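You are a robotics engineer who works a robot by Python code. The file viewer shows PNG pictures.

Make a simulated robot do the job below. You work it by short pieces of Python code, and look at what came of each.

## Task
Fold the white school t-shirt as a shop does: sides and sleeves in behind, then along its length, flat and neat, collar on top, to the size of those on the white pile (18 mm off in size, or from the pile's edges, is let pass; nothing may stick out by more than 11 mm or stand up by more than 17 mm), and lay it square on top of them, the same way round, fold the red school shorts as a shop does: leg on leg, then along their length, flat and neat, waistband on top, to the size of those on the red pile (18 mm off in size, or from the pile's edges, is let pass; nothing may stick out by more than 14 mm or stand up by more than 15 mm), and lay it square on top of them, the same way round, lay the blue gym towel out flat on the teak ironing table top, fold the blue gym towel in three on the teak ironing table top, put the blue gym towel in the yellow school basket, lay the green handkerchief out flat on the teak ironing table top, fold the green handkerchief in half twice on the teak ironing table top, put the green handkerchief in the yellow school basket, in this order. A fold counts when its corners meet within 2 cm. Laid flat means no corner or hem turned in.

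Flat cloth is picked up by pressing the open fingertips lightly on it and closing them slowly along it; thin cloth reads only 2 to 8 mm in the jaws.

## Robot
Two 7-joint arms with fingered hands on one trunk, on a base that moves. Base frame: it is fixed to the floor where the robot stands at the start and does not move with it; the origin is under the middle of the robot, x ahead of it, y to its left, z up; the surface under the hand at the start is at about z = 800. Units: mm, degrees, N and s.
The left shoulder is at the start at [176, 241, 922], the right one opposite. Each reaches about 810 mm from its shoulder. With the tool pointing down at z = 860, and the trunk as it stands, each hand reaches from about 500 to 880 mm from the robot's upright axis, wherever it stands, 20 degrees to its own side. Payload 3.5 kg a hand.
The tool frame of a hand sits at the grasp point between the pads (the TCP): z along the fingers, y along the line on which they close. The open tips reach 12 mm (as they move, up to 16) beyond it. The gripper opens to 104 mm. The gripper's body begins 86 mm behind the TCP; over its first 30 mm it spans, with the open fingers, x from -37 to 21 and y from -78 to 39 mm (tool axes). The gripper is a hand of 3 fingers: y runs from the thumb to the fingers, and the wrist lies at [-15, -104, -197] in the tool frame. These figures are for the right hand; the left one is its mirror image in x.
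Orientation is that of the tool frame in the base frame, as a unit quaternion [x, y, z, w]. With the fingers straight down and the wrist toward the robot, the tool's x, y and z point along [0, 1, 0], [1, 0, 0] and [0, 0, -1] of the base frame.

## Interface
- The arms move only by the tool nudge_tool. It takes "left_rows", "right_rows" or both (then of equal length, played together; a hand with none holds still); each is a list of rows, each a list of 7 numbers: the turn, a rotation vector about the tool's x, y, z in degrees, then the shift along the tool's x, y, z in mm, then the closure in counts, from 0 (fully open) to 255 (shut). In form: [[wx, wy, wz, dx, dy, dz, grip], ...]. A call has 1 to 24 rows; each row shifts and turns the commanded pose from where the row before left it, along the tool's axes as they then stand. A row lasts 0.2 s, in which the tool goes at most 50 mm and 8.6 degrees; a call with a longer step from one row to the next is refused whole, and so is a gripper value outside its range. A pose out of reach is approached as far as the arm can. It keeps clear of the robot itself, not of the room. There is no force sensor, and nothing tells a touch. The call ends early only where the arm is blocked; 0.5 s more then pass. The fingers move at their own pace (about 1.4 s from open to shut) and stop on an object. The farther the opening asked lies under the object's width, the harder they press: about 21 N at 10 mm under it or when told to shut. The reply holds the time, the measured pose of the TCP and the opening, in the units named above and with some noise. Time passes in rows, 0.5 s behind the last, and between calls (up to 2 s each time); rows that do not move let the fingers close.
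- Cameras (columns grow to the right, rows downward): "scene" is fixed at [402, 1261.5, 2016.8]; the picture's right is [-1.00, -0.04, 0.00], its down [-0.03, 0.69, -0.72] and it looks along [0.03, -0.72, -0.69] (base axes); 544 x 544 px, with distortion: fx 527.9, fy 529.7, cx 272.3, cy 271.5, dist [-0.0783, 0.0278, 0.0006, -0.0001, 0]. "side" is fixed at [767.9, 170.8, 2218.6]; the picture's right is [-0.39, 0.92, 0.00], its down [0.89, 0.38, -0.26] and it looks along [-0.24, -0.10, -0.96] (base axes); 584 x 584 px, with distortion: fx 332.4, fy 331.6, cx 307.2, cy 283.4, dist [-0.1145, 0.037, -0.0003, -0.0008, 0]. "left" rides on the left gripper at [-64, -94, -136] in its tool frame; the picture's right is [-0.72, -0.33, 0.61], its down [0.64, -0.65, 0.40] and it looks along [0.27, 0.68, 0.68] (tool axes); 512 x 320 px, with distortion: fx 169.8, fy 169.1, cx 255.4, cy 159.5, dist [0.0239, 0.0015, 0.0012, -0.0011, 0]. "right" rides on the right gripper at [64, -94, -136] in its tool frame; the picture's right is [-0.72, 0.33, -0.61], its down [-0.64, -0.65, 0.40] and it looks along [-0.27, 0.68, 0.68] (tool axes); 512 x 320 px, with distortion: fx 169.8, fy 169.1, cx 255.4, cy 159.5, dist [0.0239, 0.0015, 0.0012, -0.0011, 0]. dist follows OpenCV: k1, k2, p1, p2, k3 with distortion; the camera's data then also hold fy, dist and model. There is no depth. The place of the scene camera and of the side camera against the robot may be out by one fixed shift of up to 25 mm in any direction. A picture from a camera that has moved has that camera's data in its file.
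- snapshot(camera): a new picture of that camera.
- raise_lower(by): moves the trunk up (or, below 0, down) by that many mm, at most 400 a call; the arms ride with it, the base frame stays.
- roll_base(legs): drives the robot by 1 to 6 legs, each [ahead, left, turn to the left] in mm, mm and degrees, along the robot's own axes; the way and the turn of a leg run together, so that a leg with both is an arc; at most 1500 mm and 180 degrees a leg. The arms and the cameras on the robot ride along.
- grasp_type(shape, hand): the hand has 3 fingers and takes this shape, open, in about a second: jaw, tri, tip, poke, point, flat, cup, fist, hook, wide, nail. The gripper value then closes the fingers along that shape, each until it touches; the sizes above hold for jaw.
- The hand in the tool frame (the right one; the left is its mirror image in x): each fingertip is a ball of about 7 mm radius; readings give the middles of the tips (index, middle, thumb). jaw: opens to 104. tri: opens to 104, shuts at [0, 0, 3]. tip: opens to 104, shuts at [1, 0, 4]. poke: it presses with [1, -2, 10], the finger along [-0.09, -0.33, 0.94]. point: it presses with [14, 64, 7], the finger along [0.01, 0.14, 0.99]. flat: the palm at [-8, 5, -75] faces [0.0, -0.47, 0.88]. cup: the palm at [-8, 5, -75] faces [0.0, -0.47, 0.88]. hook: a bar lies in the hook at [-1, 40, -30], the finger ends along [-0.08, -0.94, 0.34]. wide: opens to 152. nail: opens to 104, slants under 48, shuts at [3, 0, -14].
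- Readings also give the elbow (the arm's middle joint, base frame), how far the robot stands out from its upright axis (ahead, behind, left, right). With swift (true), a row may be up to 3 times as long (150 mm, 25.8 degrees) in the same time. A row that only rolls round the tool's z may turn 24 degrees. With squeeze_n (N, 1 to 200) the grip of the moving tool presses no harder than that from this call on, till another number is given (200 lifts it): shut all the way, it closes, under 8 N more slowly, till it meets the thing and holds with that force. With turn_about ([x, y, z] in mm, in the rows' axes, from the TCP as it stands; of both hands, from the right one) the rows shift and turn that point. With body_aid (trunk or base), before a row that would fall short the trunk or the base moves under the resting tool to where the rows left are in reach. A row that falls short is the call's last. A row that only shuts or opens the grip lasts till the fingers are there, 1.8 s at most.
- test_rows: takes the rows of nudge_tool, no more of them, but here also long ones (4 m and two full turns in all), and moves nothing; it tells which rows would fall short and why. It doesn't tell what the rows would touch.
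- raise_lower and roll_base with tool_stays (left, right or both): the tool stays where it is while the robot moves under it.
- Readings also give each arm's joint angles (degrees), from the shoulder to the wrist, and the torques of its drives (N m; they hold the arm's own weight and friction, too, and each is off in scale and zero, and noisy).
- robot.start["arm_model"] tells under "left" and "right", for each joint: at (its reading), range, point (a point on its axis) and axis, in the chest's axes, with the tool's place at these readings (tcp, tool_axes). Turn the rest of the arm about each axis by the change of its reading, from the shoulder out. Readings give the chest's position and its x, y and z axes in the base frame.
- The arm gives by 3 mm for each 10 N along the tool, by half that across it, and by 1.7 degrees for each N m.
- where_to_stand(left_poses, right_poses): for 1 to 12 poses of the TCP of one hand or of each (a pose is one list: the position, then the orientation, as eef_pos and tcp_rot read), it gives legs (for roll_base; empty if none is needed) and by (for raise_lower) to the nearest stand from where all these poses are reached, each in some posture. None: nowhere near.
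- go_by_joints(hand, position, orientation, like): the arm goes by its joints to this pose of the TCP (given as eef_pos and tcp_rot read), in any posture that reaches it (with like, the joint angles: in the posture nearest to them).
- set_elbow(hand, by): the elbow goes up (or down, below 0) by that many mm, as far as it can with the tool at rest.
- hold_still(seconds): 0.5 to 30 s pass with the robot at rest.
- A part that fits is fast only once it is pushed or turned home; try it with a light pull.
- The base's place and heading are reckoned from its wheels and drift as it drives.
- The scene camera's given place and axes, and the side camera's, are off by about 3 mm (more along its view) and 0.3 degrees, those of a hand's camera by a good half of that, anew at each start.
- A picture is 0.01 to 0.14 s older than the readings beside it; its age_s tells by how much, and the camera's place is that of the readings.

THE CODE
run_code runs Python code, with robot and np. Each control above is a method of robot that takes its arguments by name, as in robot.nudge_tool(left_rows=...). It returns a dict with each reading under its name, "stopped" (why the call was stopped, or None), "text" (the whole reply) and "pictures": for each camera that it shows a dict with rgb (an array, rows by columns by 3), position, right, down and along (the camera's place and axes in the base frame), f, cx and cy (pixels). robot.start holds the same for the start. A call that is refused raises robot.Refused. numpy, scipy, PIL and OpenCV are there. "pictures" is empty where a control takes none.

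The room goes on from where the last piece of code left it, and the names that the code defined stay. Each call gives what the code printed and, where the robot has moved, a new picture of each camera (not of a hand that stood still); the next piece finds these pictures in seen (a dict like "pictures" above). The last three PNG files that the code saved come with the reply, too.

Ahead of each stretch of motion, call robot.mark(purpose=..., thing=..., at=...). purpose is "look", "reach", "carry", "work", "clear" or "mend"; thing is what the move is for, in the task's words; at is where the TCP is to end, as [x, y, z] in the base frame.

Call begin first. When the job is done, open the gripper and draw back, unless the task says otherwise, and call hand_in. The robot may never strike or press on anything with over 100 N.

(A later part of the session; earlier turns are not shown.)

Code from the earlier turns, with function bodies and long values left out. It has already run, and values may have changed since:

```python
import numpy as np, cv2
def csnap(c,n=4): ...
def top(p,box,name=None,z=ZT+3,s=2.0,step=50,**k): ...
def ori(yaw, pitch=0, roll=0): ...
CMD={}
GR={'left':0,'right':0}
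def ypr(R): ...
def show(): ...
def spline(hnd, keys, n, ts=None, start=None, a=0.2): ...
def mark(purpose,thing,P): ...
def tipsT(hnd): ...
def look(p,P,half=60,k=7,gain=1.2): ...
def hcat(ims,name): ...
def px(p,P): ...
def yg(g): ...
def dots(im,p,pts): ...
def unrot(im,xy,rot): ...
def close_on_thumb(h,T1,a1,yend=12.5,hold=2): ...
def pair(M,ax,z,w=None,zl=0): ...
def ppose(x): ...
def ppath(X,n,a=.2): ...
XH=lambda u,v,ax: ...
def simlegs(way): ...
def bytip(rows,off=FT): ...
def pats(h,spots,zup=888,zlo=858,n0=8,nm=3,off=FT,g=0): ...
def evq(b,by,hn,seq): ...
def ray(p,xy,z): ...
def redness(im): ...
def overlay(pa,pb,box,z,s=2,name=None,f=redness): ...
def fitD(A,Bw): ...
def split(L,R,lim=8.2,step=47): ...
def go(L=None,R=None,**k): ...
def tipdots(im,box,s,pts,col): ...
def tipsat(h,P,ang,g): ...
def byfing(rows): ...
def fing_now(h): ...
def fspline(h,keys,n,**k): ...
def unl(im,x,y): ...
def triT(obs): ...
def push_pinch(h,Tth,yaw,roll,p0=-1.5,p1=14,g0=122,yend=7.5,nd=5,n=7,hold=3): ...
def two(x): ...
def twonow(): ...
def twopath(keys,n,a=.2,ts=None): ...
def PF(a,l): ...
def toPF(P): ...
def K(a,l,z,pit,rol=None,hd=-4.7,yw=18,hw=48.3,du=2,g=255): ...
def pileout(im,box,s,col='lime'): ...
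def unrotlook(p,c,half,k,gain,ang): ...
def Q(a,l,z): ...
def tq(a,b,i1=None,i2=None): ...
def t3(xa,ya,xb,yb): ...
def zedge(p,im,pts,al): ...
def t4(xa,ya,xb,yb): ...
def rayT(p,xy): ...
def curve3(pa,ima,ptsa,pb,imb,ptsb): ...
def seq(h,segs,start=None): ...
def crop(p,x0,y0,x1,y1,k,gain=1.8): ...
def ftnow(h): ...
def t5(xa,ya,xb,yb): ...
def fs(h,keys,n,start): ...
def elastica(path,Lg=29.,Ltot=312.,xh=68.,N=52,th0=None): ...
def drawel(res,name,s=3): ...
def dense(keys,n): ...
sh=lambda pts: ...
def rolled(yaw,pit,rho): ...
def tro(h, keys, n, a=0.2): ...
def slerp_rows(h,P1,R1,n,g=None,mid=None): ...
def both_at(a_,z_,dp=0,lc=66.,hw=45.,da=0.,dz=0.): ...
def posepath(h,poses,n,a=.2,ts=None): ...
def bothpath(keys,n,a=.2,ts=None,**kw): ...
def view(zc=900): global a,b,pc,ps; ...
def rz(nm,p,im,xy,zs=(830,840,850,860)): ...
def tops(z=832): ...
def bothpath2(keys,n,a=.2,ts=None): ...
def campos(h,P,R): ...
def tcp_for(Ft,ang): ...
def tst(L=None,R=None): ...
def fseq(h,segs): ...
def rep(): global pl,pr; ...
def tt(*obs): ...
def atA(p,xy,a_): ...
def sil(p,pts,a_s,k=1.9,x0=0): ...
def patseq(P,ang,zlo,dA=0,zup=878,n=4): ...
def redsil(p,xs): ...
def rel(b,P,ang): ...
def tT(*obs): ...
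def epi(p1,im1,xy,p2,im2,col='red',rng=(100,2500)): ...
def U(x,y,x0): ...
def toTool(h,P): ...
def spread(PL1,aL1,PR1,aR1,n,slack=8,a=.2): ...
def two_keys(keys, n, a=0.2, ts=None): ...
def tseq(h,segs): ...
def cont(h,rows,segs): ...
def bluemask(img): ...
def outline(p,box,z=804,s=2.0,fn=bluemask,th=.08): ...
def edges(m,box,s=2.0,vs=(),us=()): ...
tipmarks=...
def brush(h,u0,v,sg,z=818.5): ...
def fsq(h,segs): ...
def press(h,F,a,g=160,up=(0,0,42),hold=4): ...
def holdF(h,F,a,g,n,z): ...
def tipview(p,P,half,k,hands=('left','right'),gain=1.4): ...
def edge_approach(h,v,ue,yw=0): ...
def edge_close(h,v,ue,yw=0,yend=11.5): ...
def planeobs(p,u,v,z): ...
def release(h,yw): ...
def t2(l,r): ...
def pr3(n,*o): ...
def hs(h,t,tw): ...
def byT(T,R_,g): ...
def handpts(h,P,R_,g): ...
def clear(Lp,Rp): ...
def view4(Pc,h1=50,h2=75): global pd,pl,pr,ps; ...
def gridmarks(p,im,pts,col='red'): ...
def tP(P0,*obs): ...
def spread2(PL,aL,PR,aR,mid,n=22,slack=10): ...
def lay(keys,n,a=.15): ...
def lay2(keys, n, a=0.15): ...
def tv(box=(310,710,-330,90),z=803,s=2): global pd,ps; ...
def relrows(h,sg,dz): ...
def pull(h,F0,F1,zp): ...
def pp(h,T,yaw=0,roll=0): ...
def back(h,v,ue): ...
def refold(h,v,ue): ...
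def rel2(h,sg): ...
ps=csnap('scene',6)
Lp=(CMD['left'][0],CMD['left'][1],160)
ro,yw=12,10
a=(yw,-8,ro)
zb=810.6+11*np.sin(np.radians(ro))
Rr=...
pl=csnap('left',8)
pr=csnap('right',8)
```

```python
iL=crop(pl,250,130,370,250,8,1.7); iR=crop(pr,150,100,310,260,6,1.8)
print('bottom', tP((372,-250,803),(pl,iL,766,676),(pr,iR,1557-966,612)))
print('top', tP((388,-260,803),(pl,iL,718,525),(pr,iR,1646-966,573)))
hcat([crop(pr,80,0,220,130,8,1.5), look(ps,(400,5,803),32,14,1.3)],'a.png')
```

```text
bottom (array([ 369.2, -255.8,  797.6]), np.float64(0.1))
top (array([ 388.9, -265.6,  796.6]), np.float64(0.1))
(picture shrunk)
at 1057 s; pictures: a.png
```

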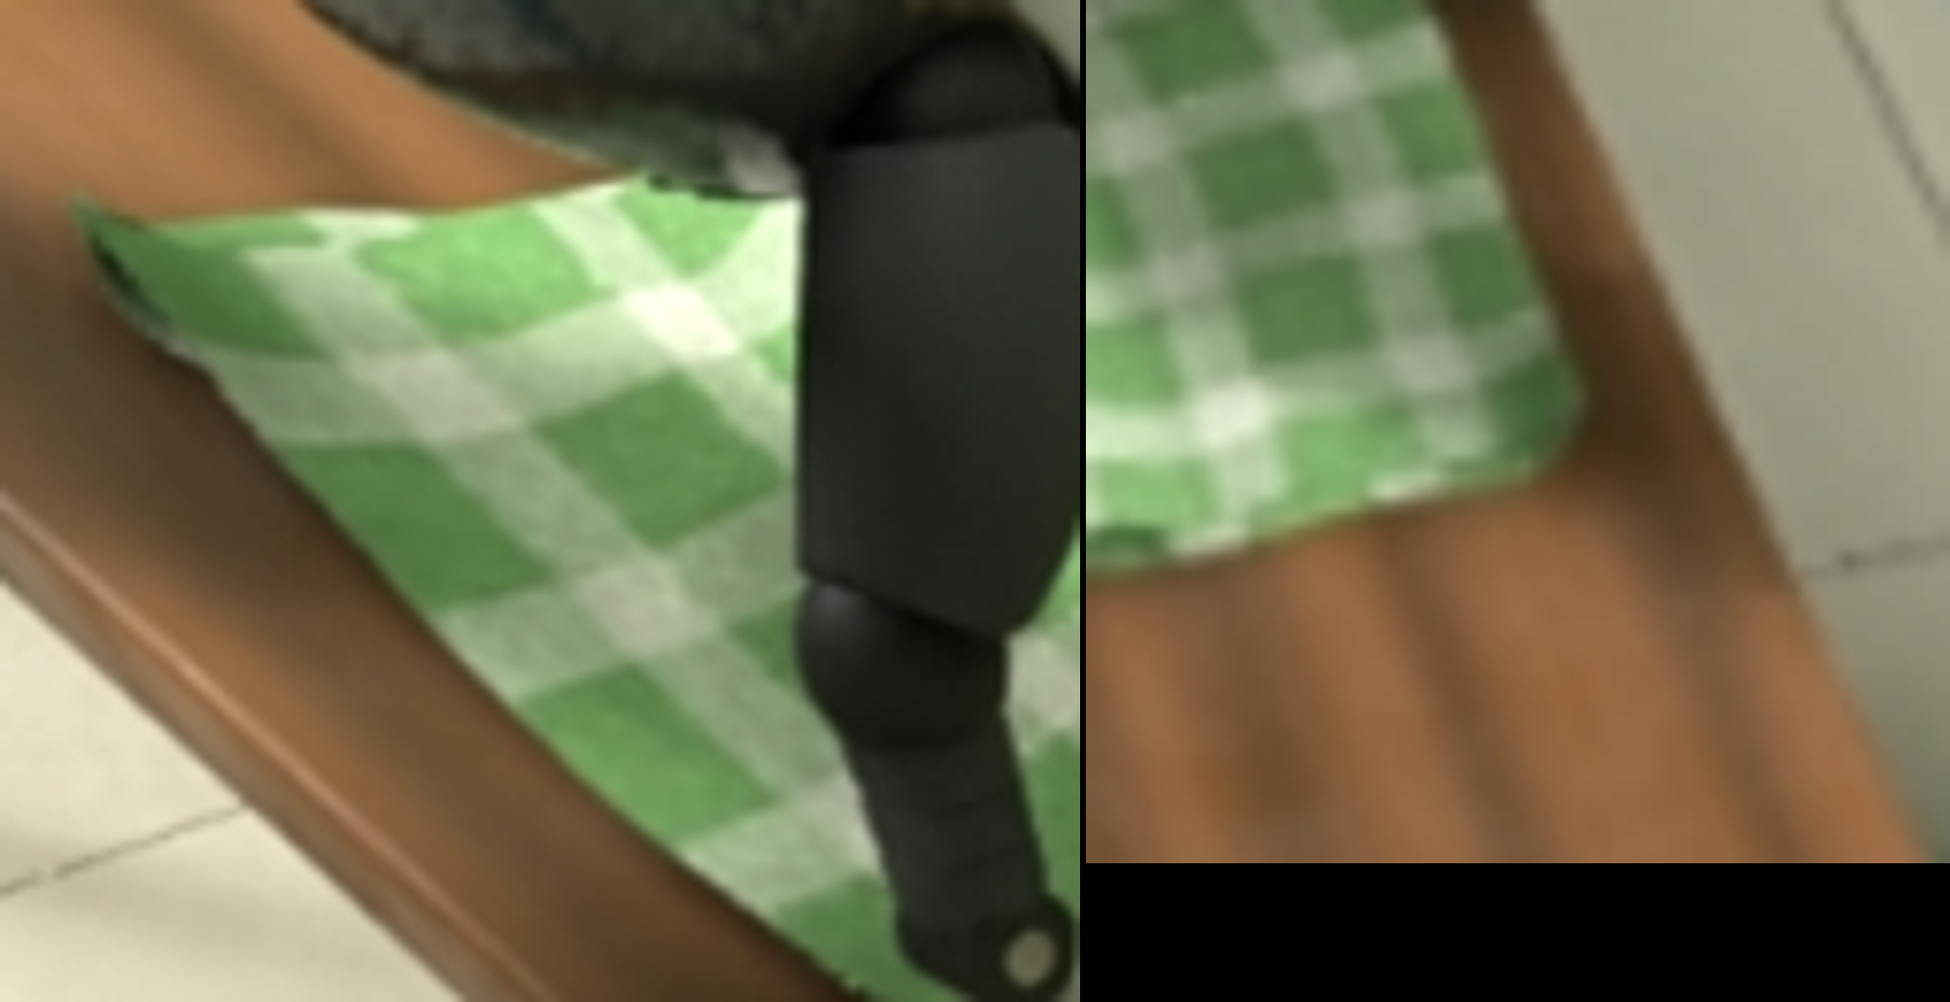

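```python
box=(350,460,-285,-160)
hcat([tipmarks(top(pl,box,None,z=798,s=7,gain=1.8,step=10),box,7),tipmarks(top(pr,box,None,z=798,s=7,gain=1.8,step=10),box,7)],'a.png')
print(np.round(tipsT('right'),1),np.round(tipsT('left'),1))
```

```text
[[ 390.9 -237.9  813.2]
 [ 394.1 -253.1  808.9]
 [ 340.2 -253.7  820.6]] [[ 444.7 -189.2  818. ]
 [ 445.7 -175.5  808.8]
 [ 391.6 -180.7  821. ]]
at 1057 s; pictures: a.png
```

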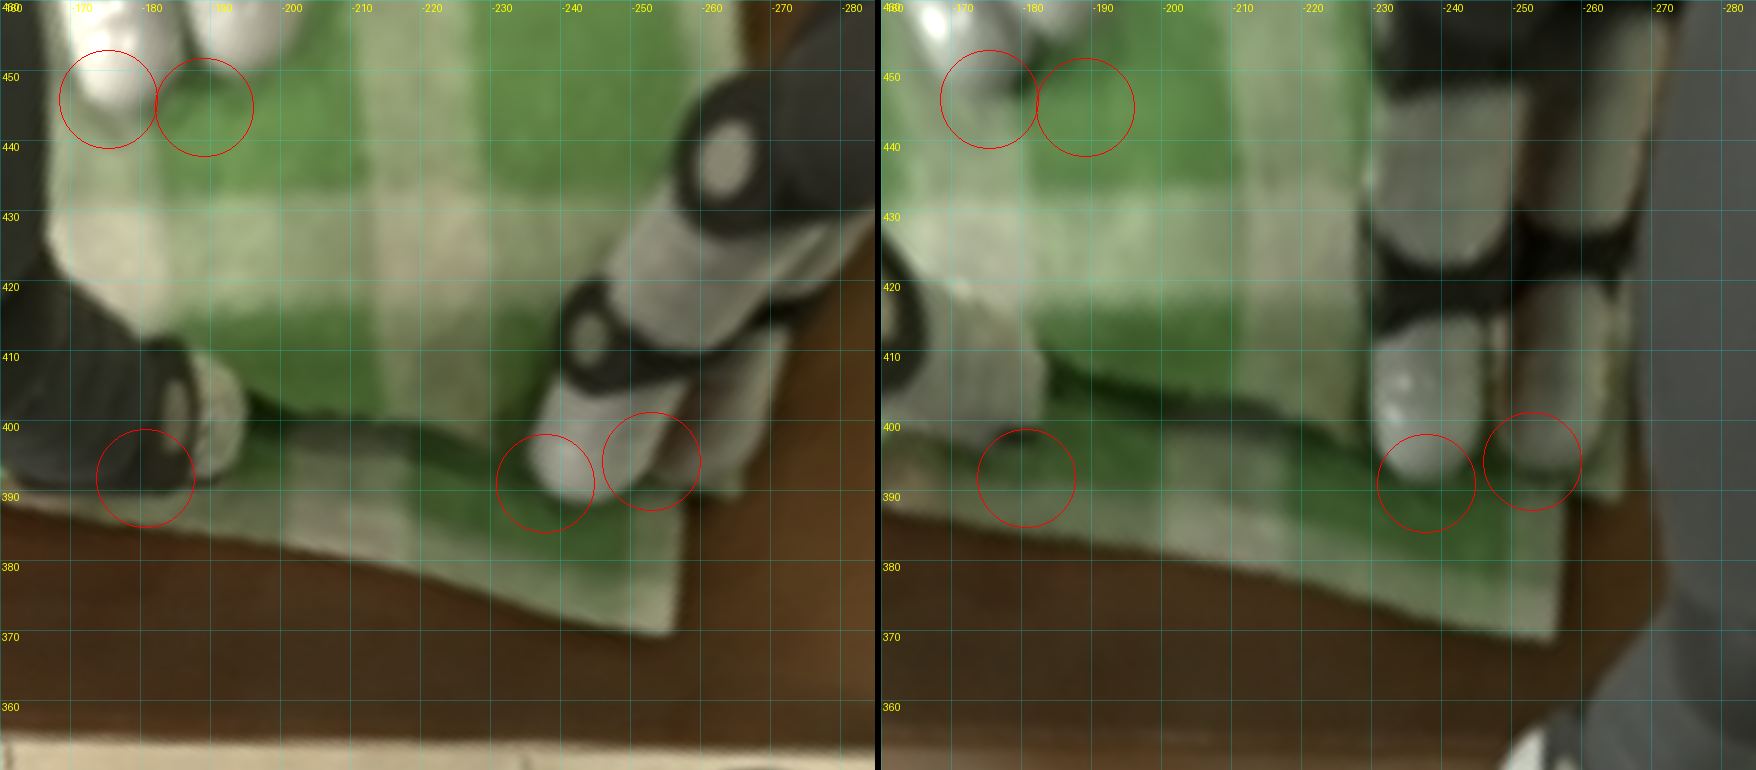

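```python
aL=(0,24,-33)
L1=tseq('left',[([((397,-181,818),(0,12,-34),165),((402,-181,814),aL,175)],5,.2)])
def after(h,rows,f):
    sv=(CMD[h],GR[h]); CMD[h]=(rows[-1][0],rows[-1][1]); GR[h]=rows[-1][2]
    try: return f()
    finally: CMD[h],GR[h]=sv
L2=after('left',L1,lambda: close_on_thumb('left',(402,-181,814),aL,yend=10,hold=4))
Ll=L1+L2
aR=(10,12,16)
Rr=fsq('right',[([((388,-242,824),(10,-2,14),160),((376,-240,822),(10,8,16),160),((372.5,-239.5,809.5),aR,160)],8,.2)])
Rr+= [Rr[-1]]*(len(Ll)-len(Rr))
print(len(Ll),tst(Ll,Rr),[clear(a_,b_)[0] for a_,b_ in zip(Ll,Rr)])
print(np.round(tipsat('right',Rr[-1][0],aR,160),1)); 
for p in Ll: print(np.round(tipsat('left',p[0],ypr(p[1]),p[2])).astype(int).tolist(),round(p[2]))
```

```text
12 every row is in reach [39, 39, 37, 31, 31, 30, 27, 25, 25, 25, 25, 25]
[[ 371.6 -233.7  810.7]
 [ 374.4 -249.8  806. ]
 [ 319.6 -245.8  799.1]]
[[446, -188, 817], [446, -174, 808], [392, -181, 818]] 160
[[447, -184, 824], [447, -170, 814], [394, -181, 818]] 162
[[447, -181, 829], [447, -166, 820], [396, -181, 818]] 165
[[446, -177, 832], [446, -163, 823], [399, -181, 816]] 171
[[445, -176, 833], [445, -162, 823], [401, -181, 814]] 175
[[436, -178, 829], [436, -164, 820], [401, -181, 814]] 202
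[[426, -181, 825], [426, -166, 816], [401, -181, 814]] 228
[[419, -183, 823], [419, -168, 813], [403, -181, 814]] 255
[[419, -183, 823], [419, -168, 813], [403, -181, 814]] 255
[[419, -183, 823], [419, -168, 813], [403, -181, 814]] 255
[[419, -183, 823], [419, -168, 813], [403, -181, 814]] 255
[[419, -183, 823], [419, -168, 813], [403, -181, 814]] 255
at 1057 s; pictures: scene, side
```

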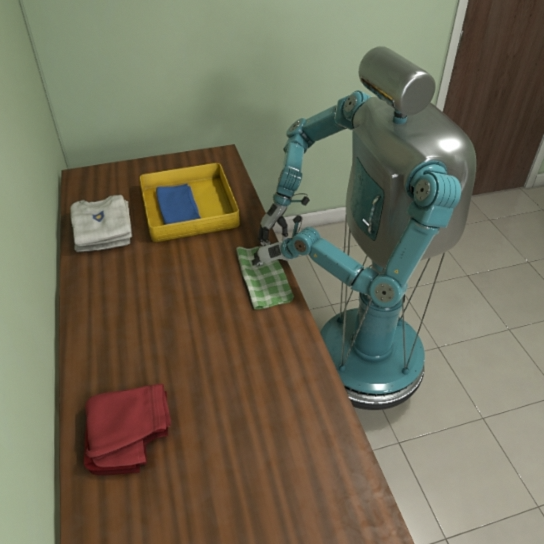

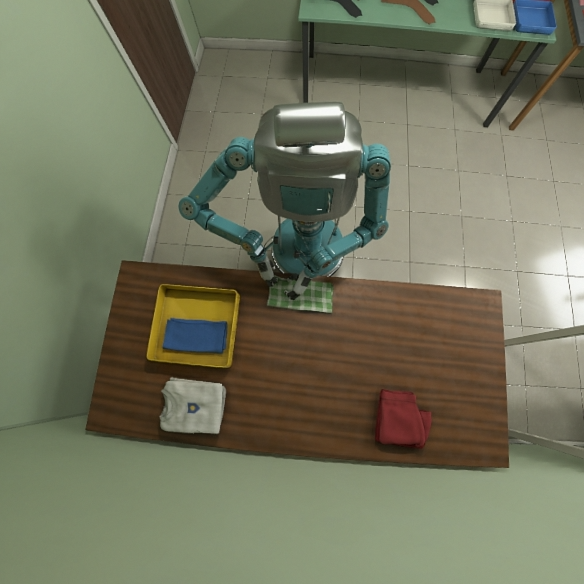

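```python
L1=tseq('left',[([((397,-181,818),(0,12,-34),165),((402,-181,814),aL,175)],8,.2)])
mark('mend','green handkerchief',L1[-1][0])
go(L1,Rr[:8]); show()
pl=csnap('left',8); pr=csnap('right',8)
hcat([look(pl,(400,-215,805),60,8,1.8),look(pr,(400,-205,805),60,8,1.8)],'a.png')
```

```text
left P [ 422.6 -175.2  825.7] ypr [  0.1  24.2 -33.4] w 33.7 meas-cmd [ 0.3 -0.9  1.4] tips [[-6.3, 23.6, 3.9], [11.2, 23.6, 4.5], [0.0, -23.8, 3.6]] tipz [827.3 817.2 807.8]
     q [4.9, 4.2, -48.0, 103.7, -41.1, -45.6, 83.8] tau [2.88, -3.86, 0.59, 6.12, -0.43, 0.51, -0.01]
right P [ 347.1 -242.4  809.7] ypr [10.1 12.3 16. ] w 39.4 meas-cmd [1.2 1.2 2.3] tips [[5.6, 26.0, 4.0], [-10.7, 27.4, 3.6], [0.4, -27.3, 2.7]] tipz [805.8 802.  794.7]
     q [17.1, 51.2, -63.2, 129.4, -12.8, -53.0, 81.9] tau [4.23, 3.42, 1.04, 5.2, -0.11, 0.51, 0.2]
at 1059 s; pictures: scene, right, left, side, a.png
```

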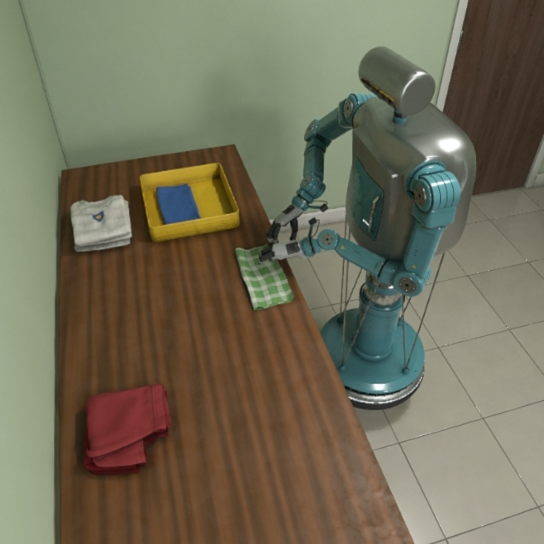

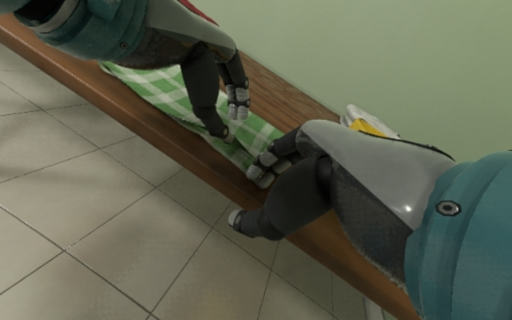

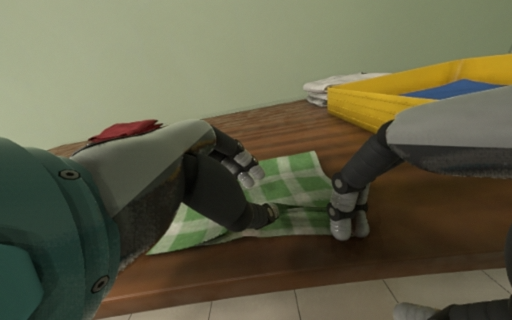

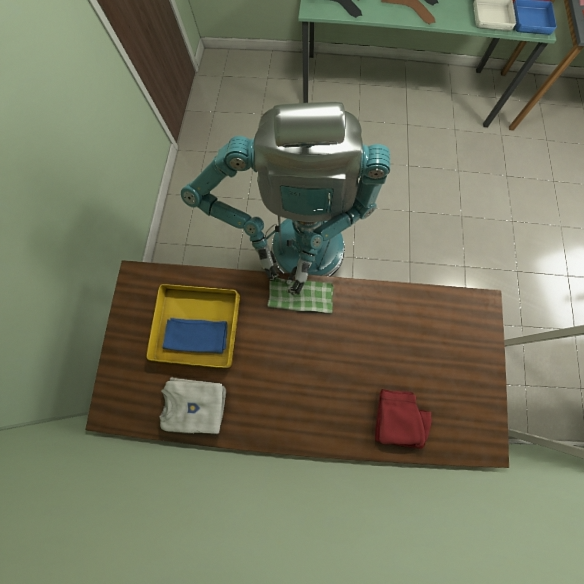

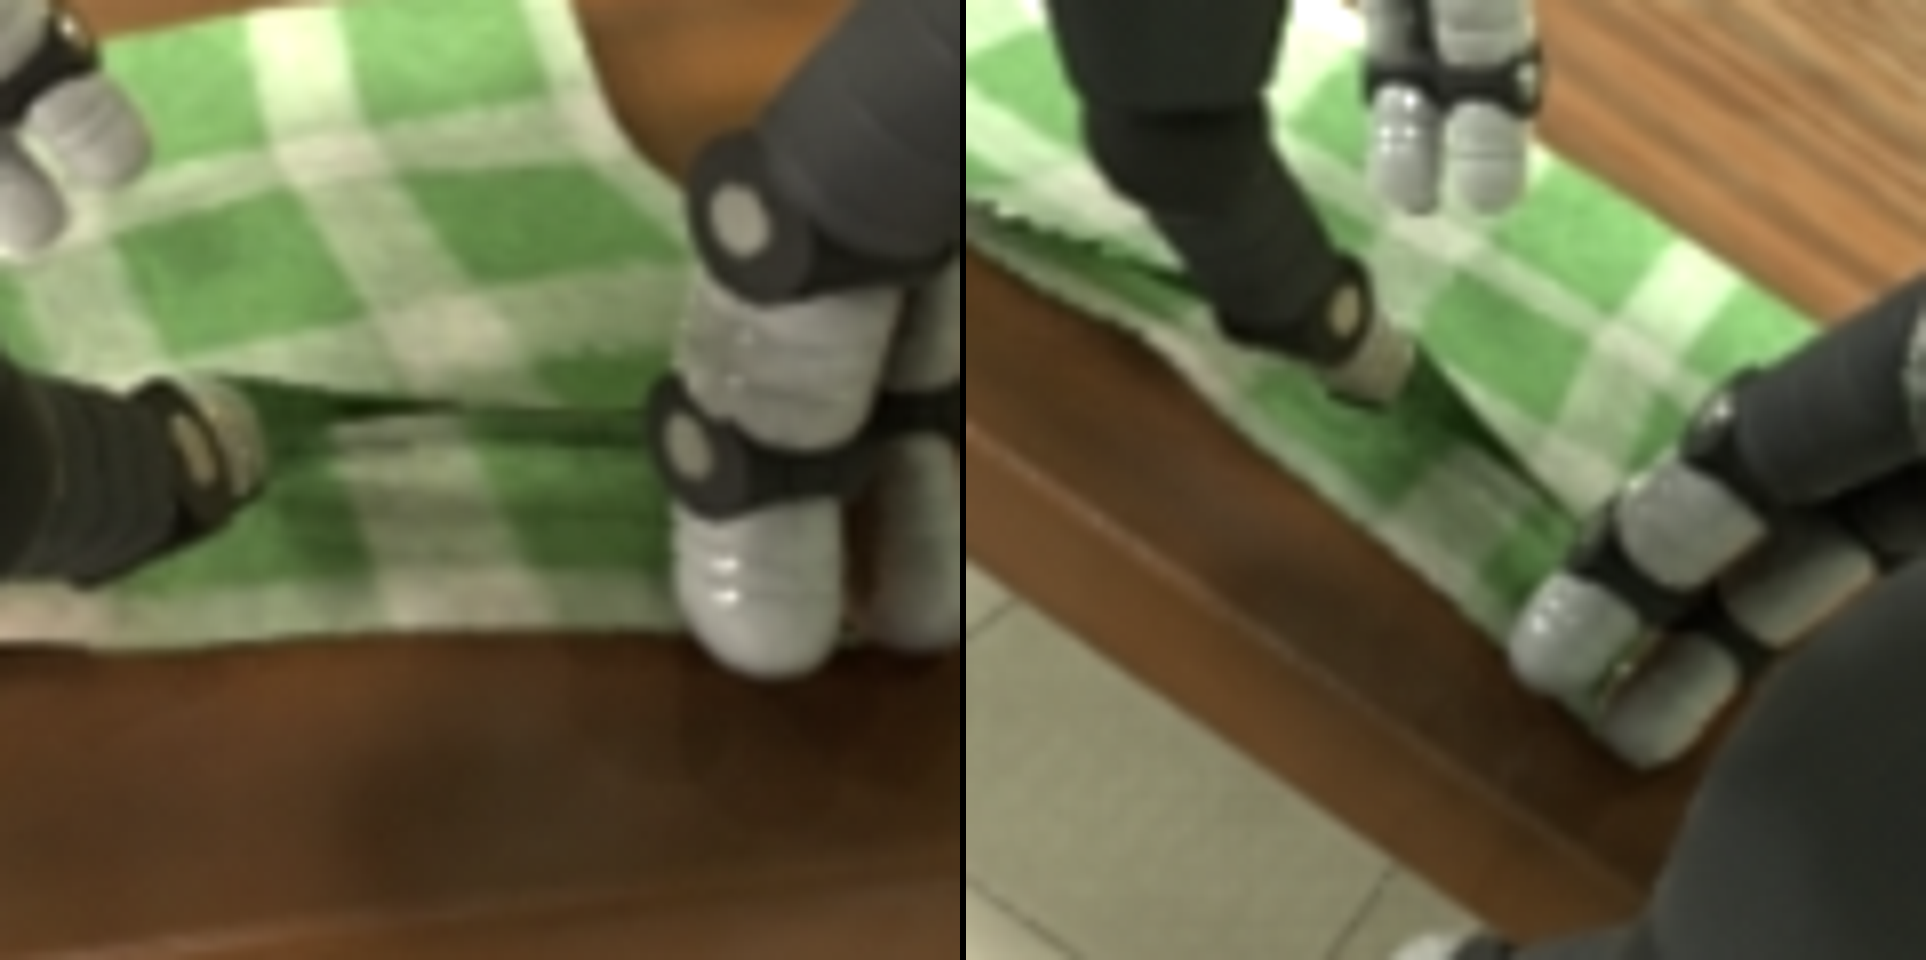

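```python
L2=close_on_thumb('left',(403,-181,814),aL,yend=10,hold=3)
P_,R_,_=L2[-1]
L3=after('left',L2,lambda: spline('left',[(P_+[-11,5,2],aL,255)],5,a=.3))
mark('work','green handkerchief',L3[-1][0])
go(L2+L3,None); show()
pl=csnap('left',8); pr=csnap('right',8)
hcat([look(pl,(400,-215,805),60,8,1.8),look(pr,(400,-205,805),60,8,1.8)],'a.png')
tv((330,570,-330,70),803,2.2)
```

```text
left P [ 400.3 -173.3  823.6] ypr [  0.2  24.  -33.4] w 0.0 meas-cmd [ 0.4 -1.   1.9] tips [[-6.1, 0.6, 2.8], [11.5, 0.8, 4.0], [-0.4, -5.1, 3.1]] tipz [818.  807.5 812.7]
     q [1.7, 5.4, -49.3, 106.1, -44.2, -45.9, 85.6] tau [2.34, -3.25, 0.82, 5.73, -0.5, 0.55, 0.07]
right P [ 347.1 -243.   811. ] ypr [10.  12.5 15.9] w 39.2 meas-cmd [1.2 0.6 3.6] tips [[5.6, 26.0, 4.0], [-9.9, 26.8, 4.8], [0.4, -27.3, 2.7]] tipz [807.2 802.4 795.9]
     q [17.0, 51.3, -63.2, 129.5, -12.9, -53.1, 81.9] tau [4.37, 3.2, 0.79, 4.66, -0.01, 0.35, 0.16]
at 1062 s; pictures: scene, left, side, a.png, b.png
```

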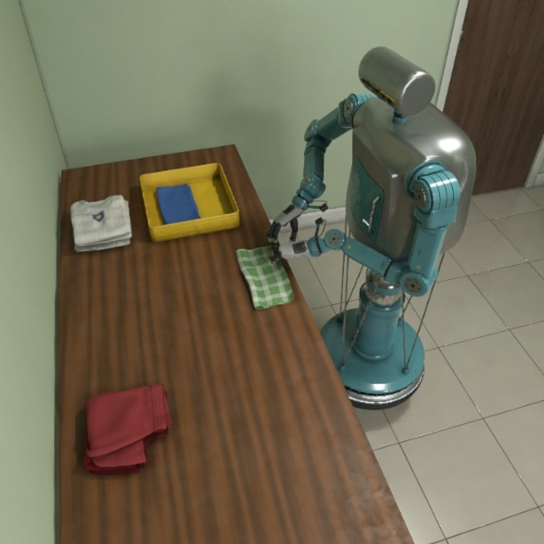

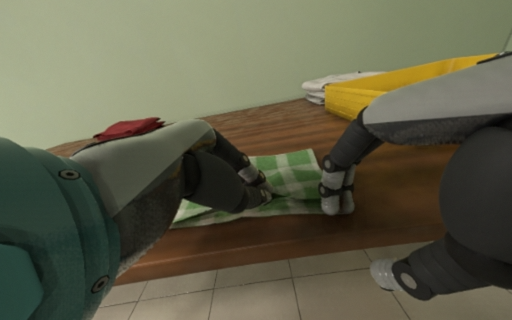

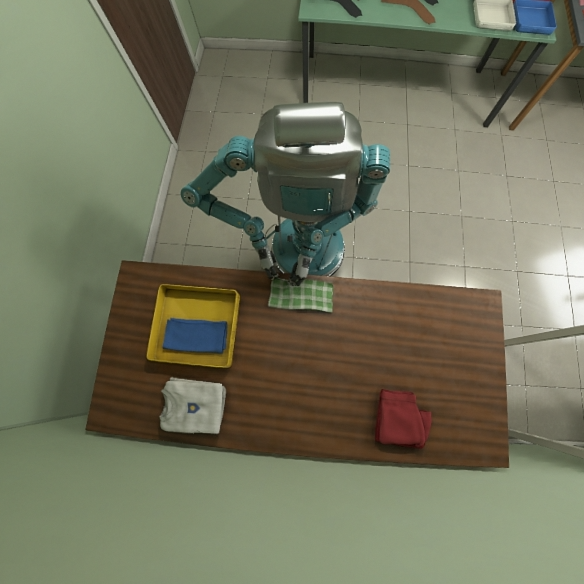

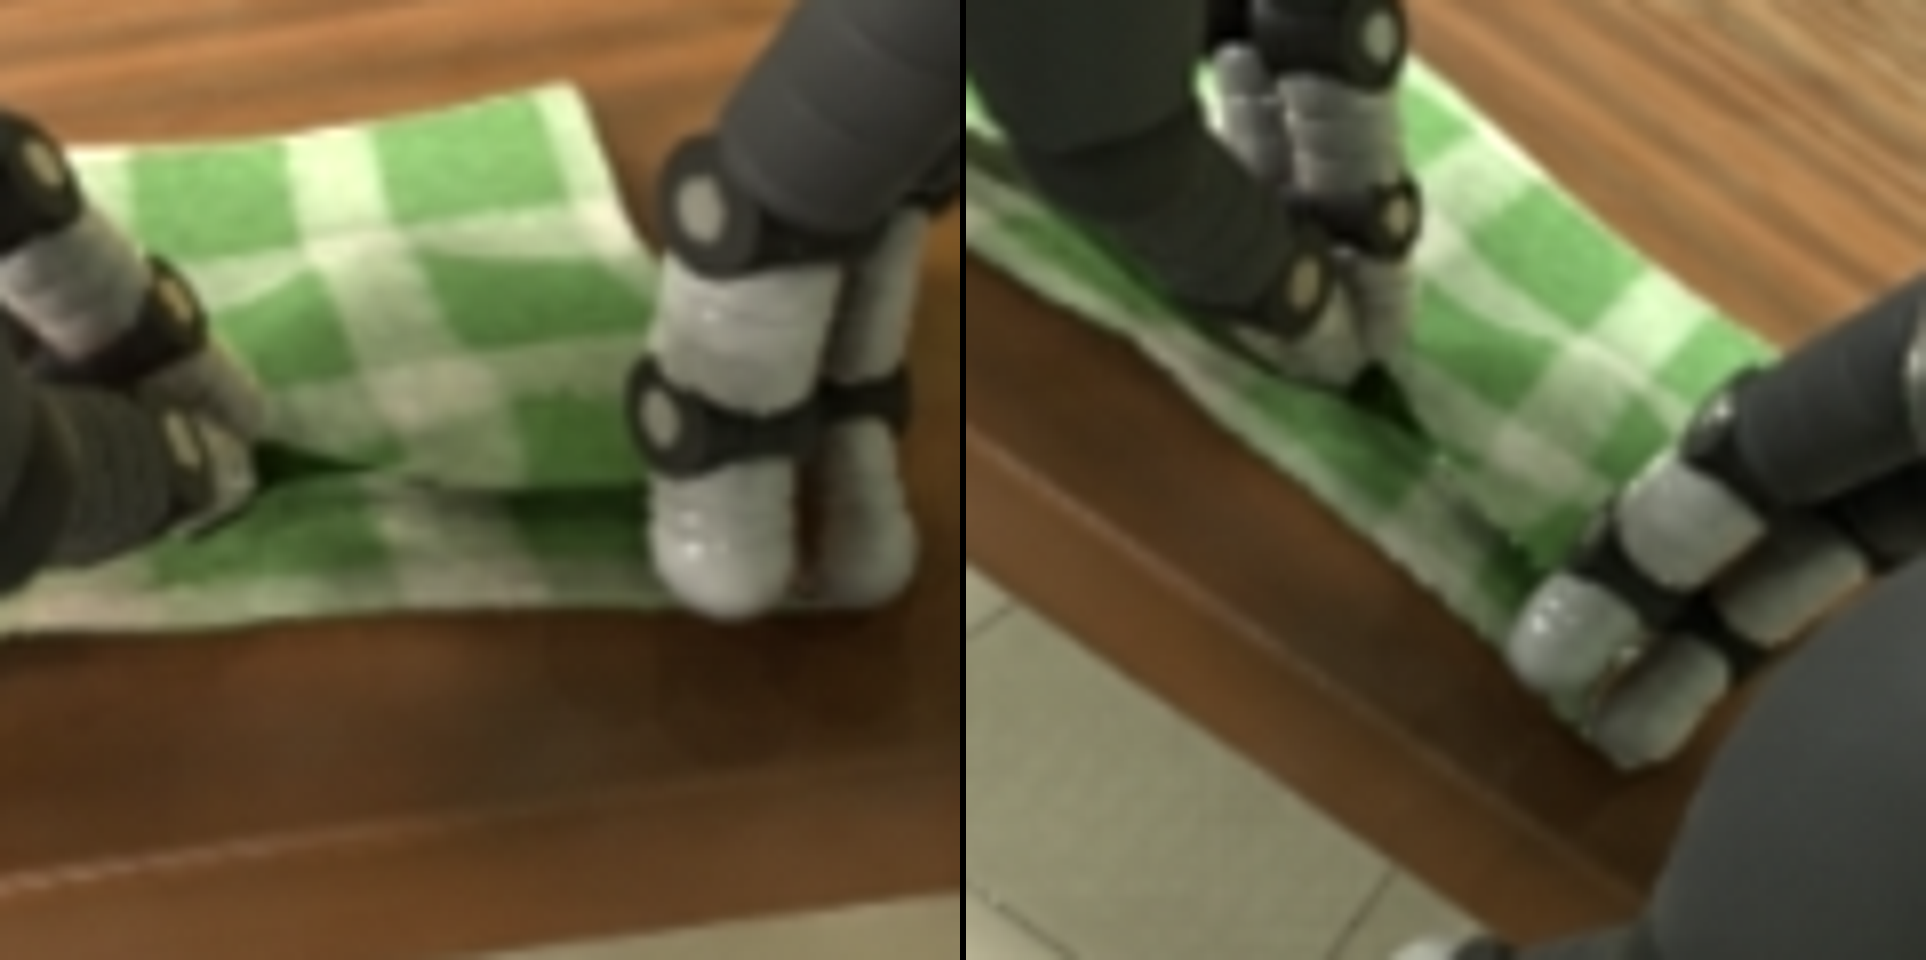

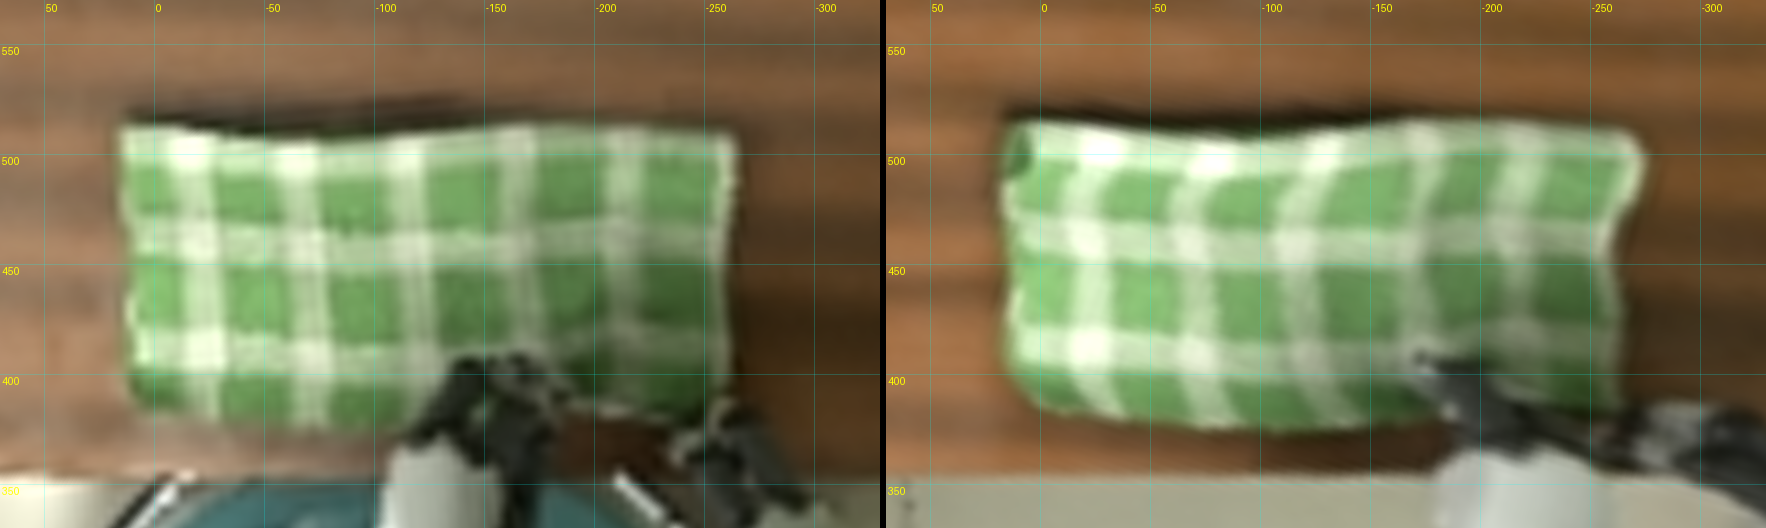

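```python
box=(350,490,-285,-160)
hcat([tipmarks(top(pl,box,None,z=802,s=7,gain=1.8,step=10),box,7),tipmarks(top(pr,box,None,z=802,s=7,gain=1.8,step=10),box,7)],'a.png')
iL=look(pl,(400,-215,805),60,8,1.8); iR=look(pr,(400,-205,805),60,8,1.8)
print('S1 x T5',tP((414,-214,805),(pl,iL,425,388),(pr,iR,1535-966,465)))
print('hem at T5 right',tP((390,-220,805),(pl,iL,525,488),(pr,iR,1515-966,545)))
print('S2 x T5',tP((464,-214,805),(pl,iL,365,250),(pr,iR,1610-966,345)))
print('bottom hem T5',tP((380,-214,805),(pl,iL,478,607),(pr,iR,1430-966,575)))
```

```text
S1 x T5 (array([ 425.6, -212.3,  802.8]), np.float64(0.6))
hem at T5 right (array([ 398.5, -218.9,  804.9]), np.float64(0.3))
S2 x T5 (array([ 449.4, -209.7,  816.3]), np.float64(0.9))
bottom hem T5 (array([ 390.4, -209.9,  794.9]), np.float64(0.4))
at 1062 s; pictures: a.png
```

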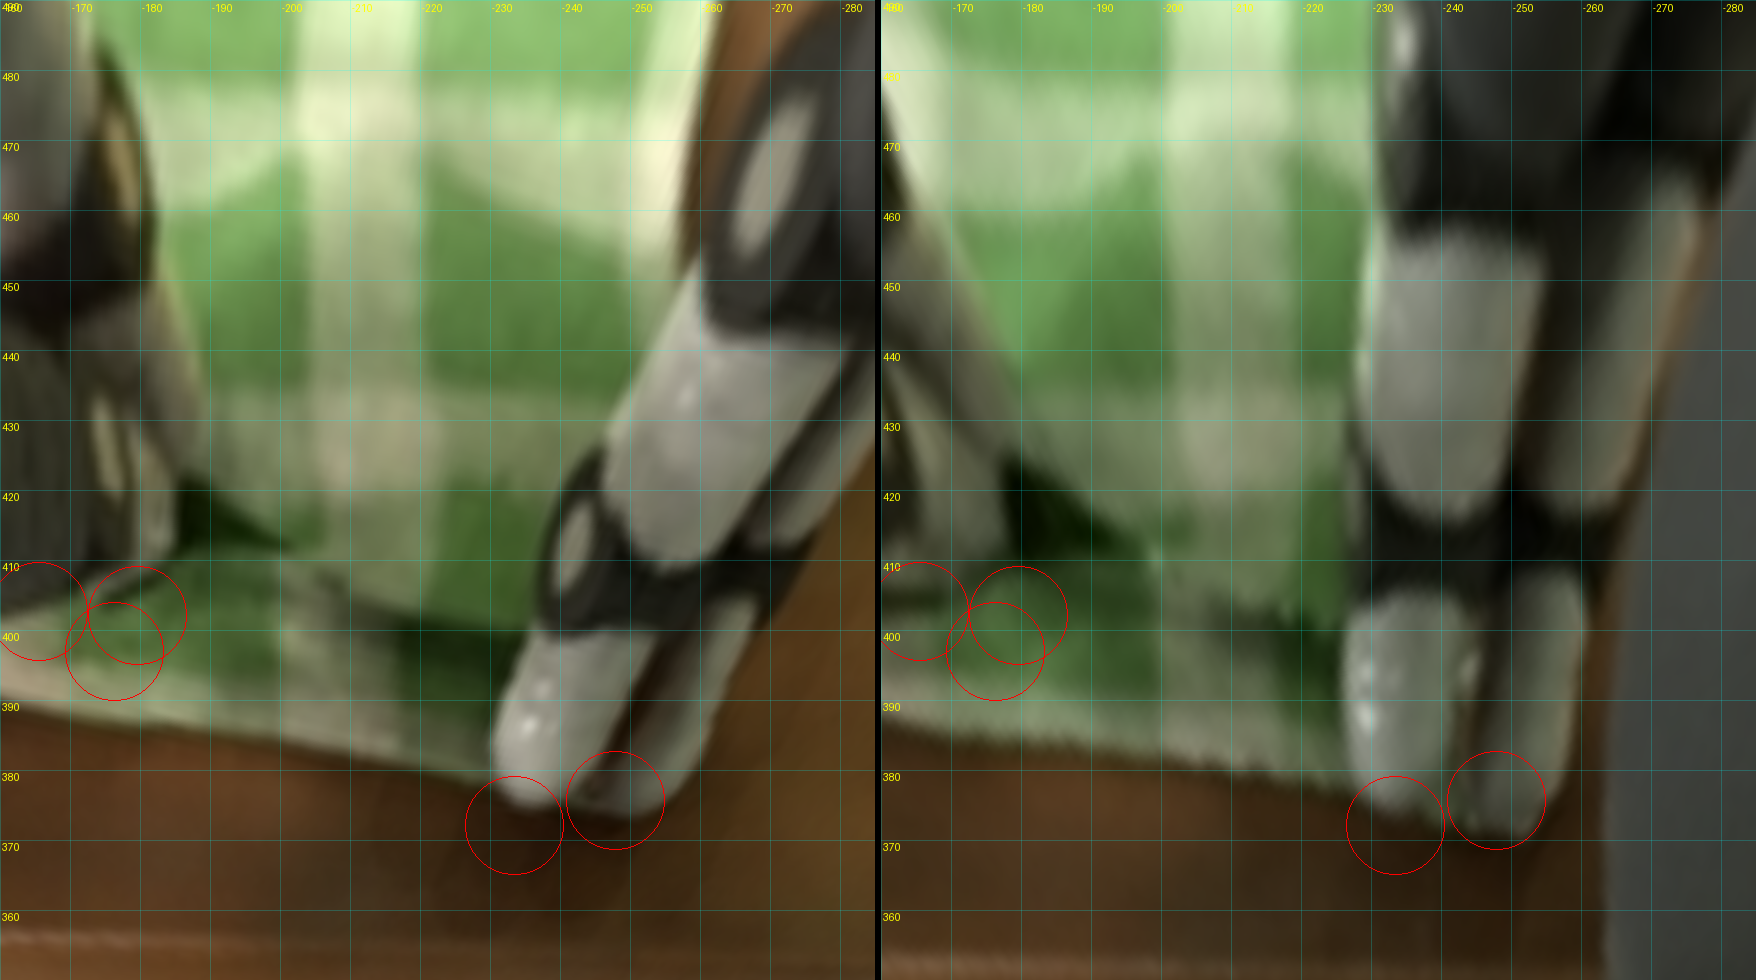

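```python
P_,R_=CMD['left']
L1=spline('left',[(P_+[-8,-2,1],(-10,28,-30),255)],5,a=.3)
def relL():
    P,R_=CMD['left']; F0=P+R_@np.array([0,6,3.5]); a=np.array(ypr(R_)); out=[]
    # fingers stay, thumb opens back toward the robot, then the hand rises
    for d,g,dp in [((0,0,0),232,0),((0,0,0),208,-3),((0,0,0),184,-8),((0,0,1),162,-13),((2,4,10),160,-17),((4,16,26),160,-20)]:
        Rr_=ori(a[0],a[1]+dp,a[2]); out.append((F0+np.array(d)-Rr_@np.array([0,max(6,yg(g)),3.5]),Rr_,g))
    return out
L2=after('left',L1,relL)
Rp=(CMD['right'][0],CMD['right'][1],160)
print(tst(L1+L2,None),[clear(a_,Rp)[0] for a_ in L1+L2])
for p in L1[-1:]+L2: print(np.round(tipsat('left',p[0],ypr(p[1]),p[2])).astype(int).tolist(),round(p[2]))
```

```text
every row is in reach [23, 24, 26, 28, 29, 28, 30, 35, 43, 47, 60]
[[400, -181, 826], [402, -166, 817], [385, -177, 817]] 255
[[398, -181, 825], [401, -167, 817], [375, -177, 812]] 232
[[398, -181, 825], [401, -167, 817], [366, -177, 810]] 208
[[398, -181, 825], [401, -167, 817], [356, -176, 810]] 184
[[398, -181, 826], [400, -167, 818], [347, -173, 812]] 162
[[400, -177, 835], [402, -163, 827], [347, -167, 824]] 160
[[402, -165, 851], [404, -151, 843], [349, -154, 842]] 160
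at 1062 s; pictures: scene, side
```

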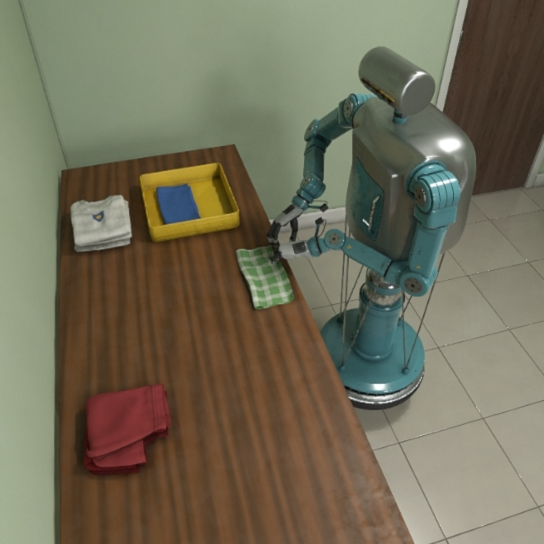

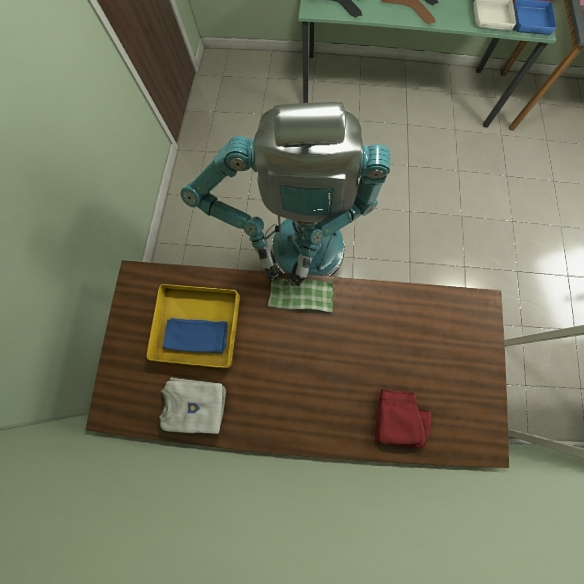

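```python
L2=L2[:4]
L3=after('left',L2,lambda: fsq('left',[([((394,-174,813.5),(-10,10,-28),160)],3,.2),([((394,-174,813.5),(-10,10,-28),160)],1),([((396,-170,830),(-8,8,-26),160),((400,-140,860),(-5,5,-20),160)],5,.2)]))
mark('work','green handkerchief',L3[-1][0])
go(L1+L2+L3,None); show()
pl=csnap('left',8); pr=csnap('right',8)
hcat([look(pl,(400,-215,805),60,8,1.8),look(pr,(400,-165,805),80,6,1.6)],'a.png')
tv((330,570,-330,70),803,2.2)
```

```text
left P [ 372.8 -137.5  862.4] ypr [ -4.6   4.9 -20. ] w 38.3 meas-cmd [-0.3 -0.2  1.3] tips [[-6.1, 25.2, 3.8], [10.9, 26.4, 3.8], [1.0, -28.3, 2.7]] tipz [855.9 850.2 850.3]
     q [19.0, 15.5, -53.9, 123.3, -5.1, -78.7, 62.7] tau [5.48, -1.64, 2.94, 5.22, -0.34, 0.51, -0.01]
right P [ 345.8 -242.3  809.7] ypr [10.3 12.6 16.1] w 39.7 meas-cmd [-0.   1.3  2.3] tips [[5.6, 26.0, 4.0], [-11.5, 26.8, 3.7], [0.4, -27.3, 2.7]] tipz [806.  801.6 794.6]
     q [16.9, 51.3, -63.2, 129.3, -13.0, -52.7, 82.0] tau [4.57, 3.88, 0.84, 3.14, -0.02, -0.36, 0.03]
at 1066 s; pictures: scene, left, side, a.png, b.png
```

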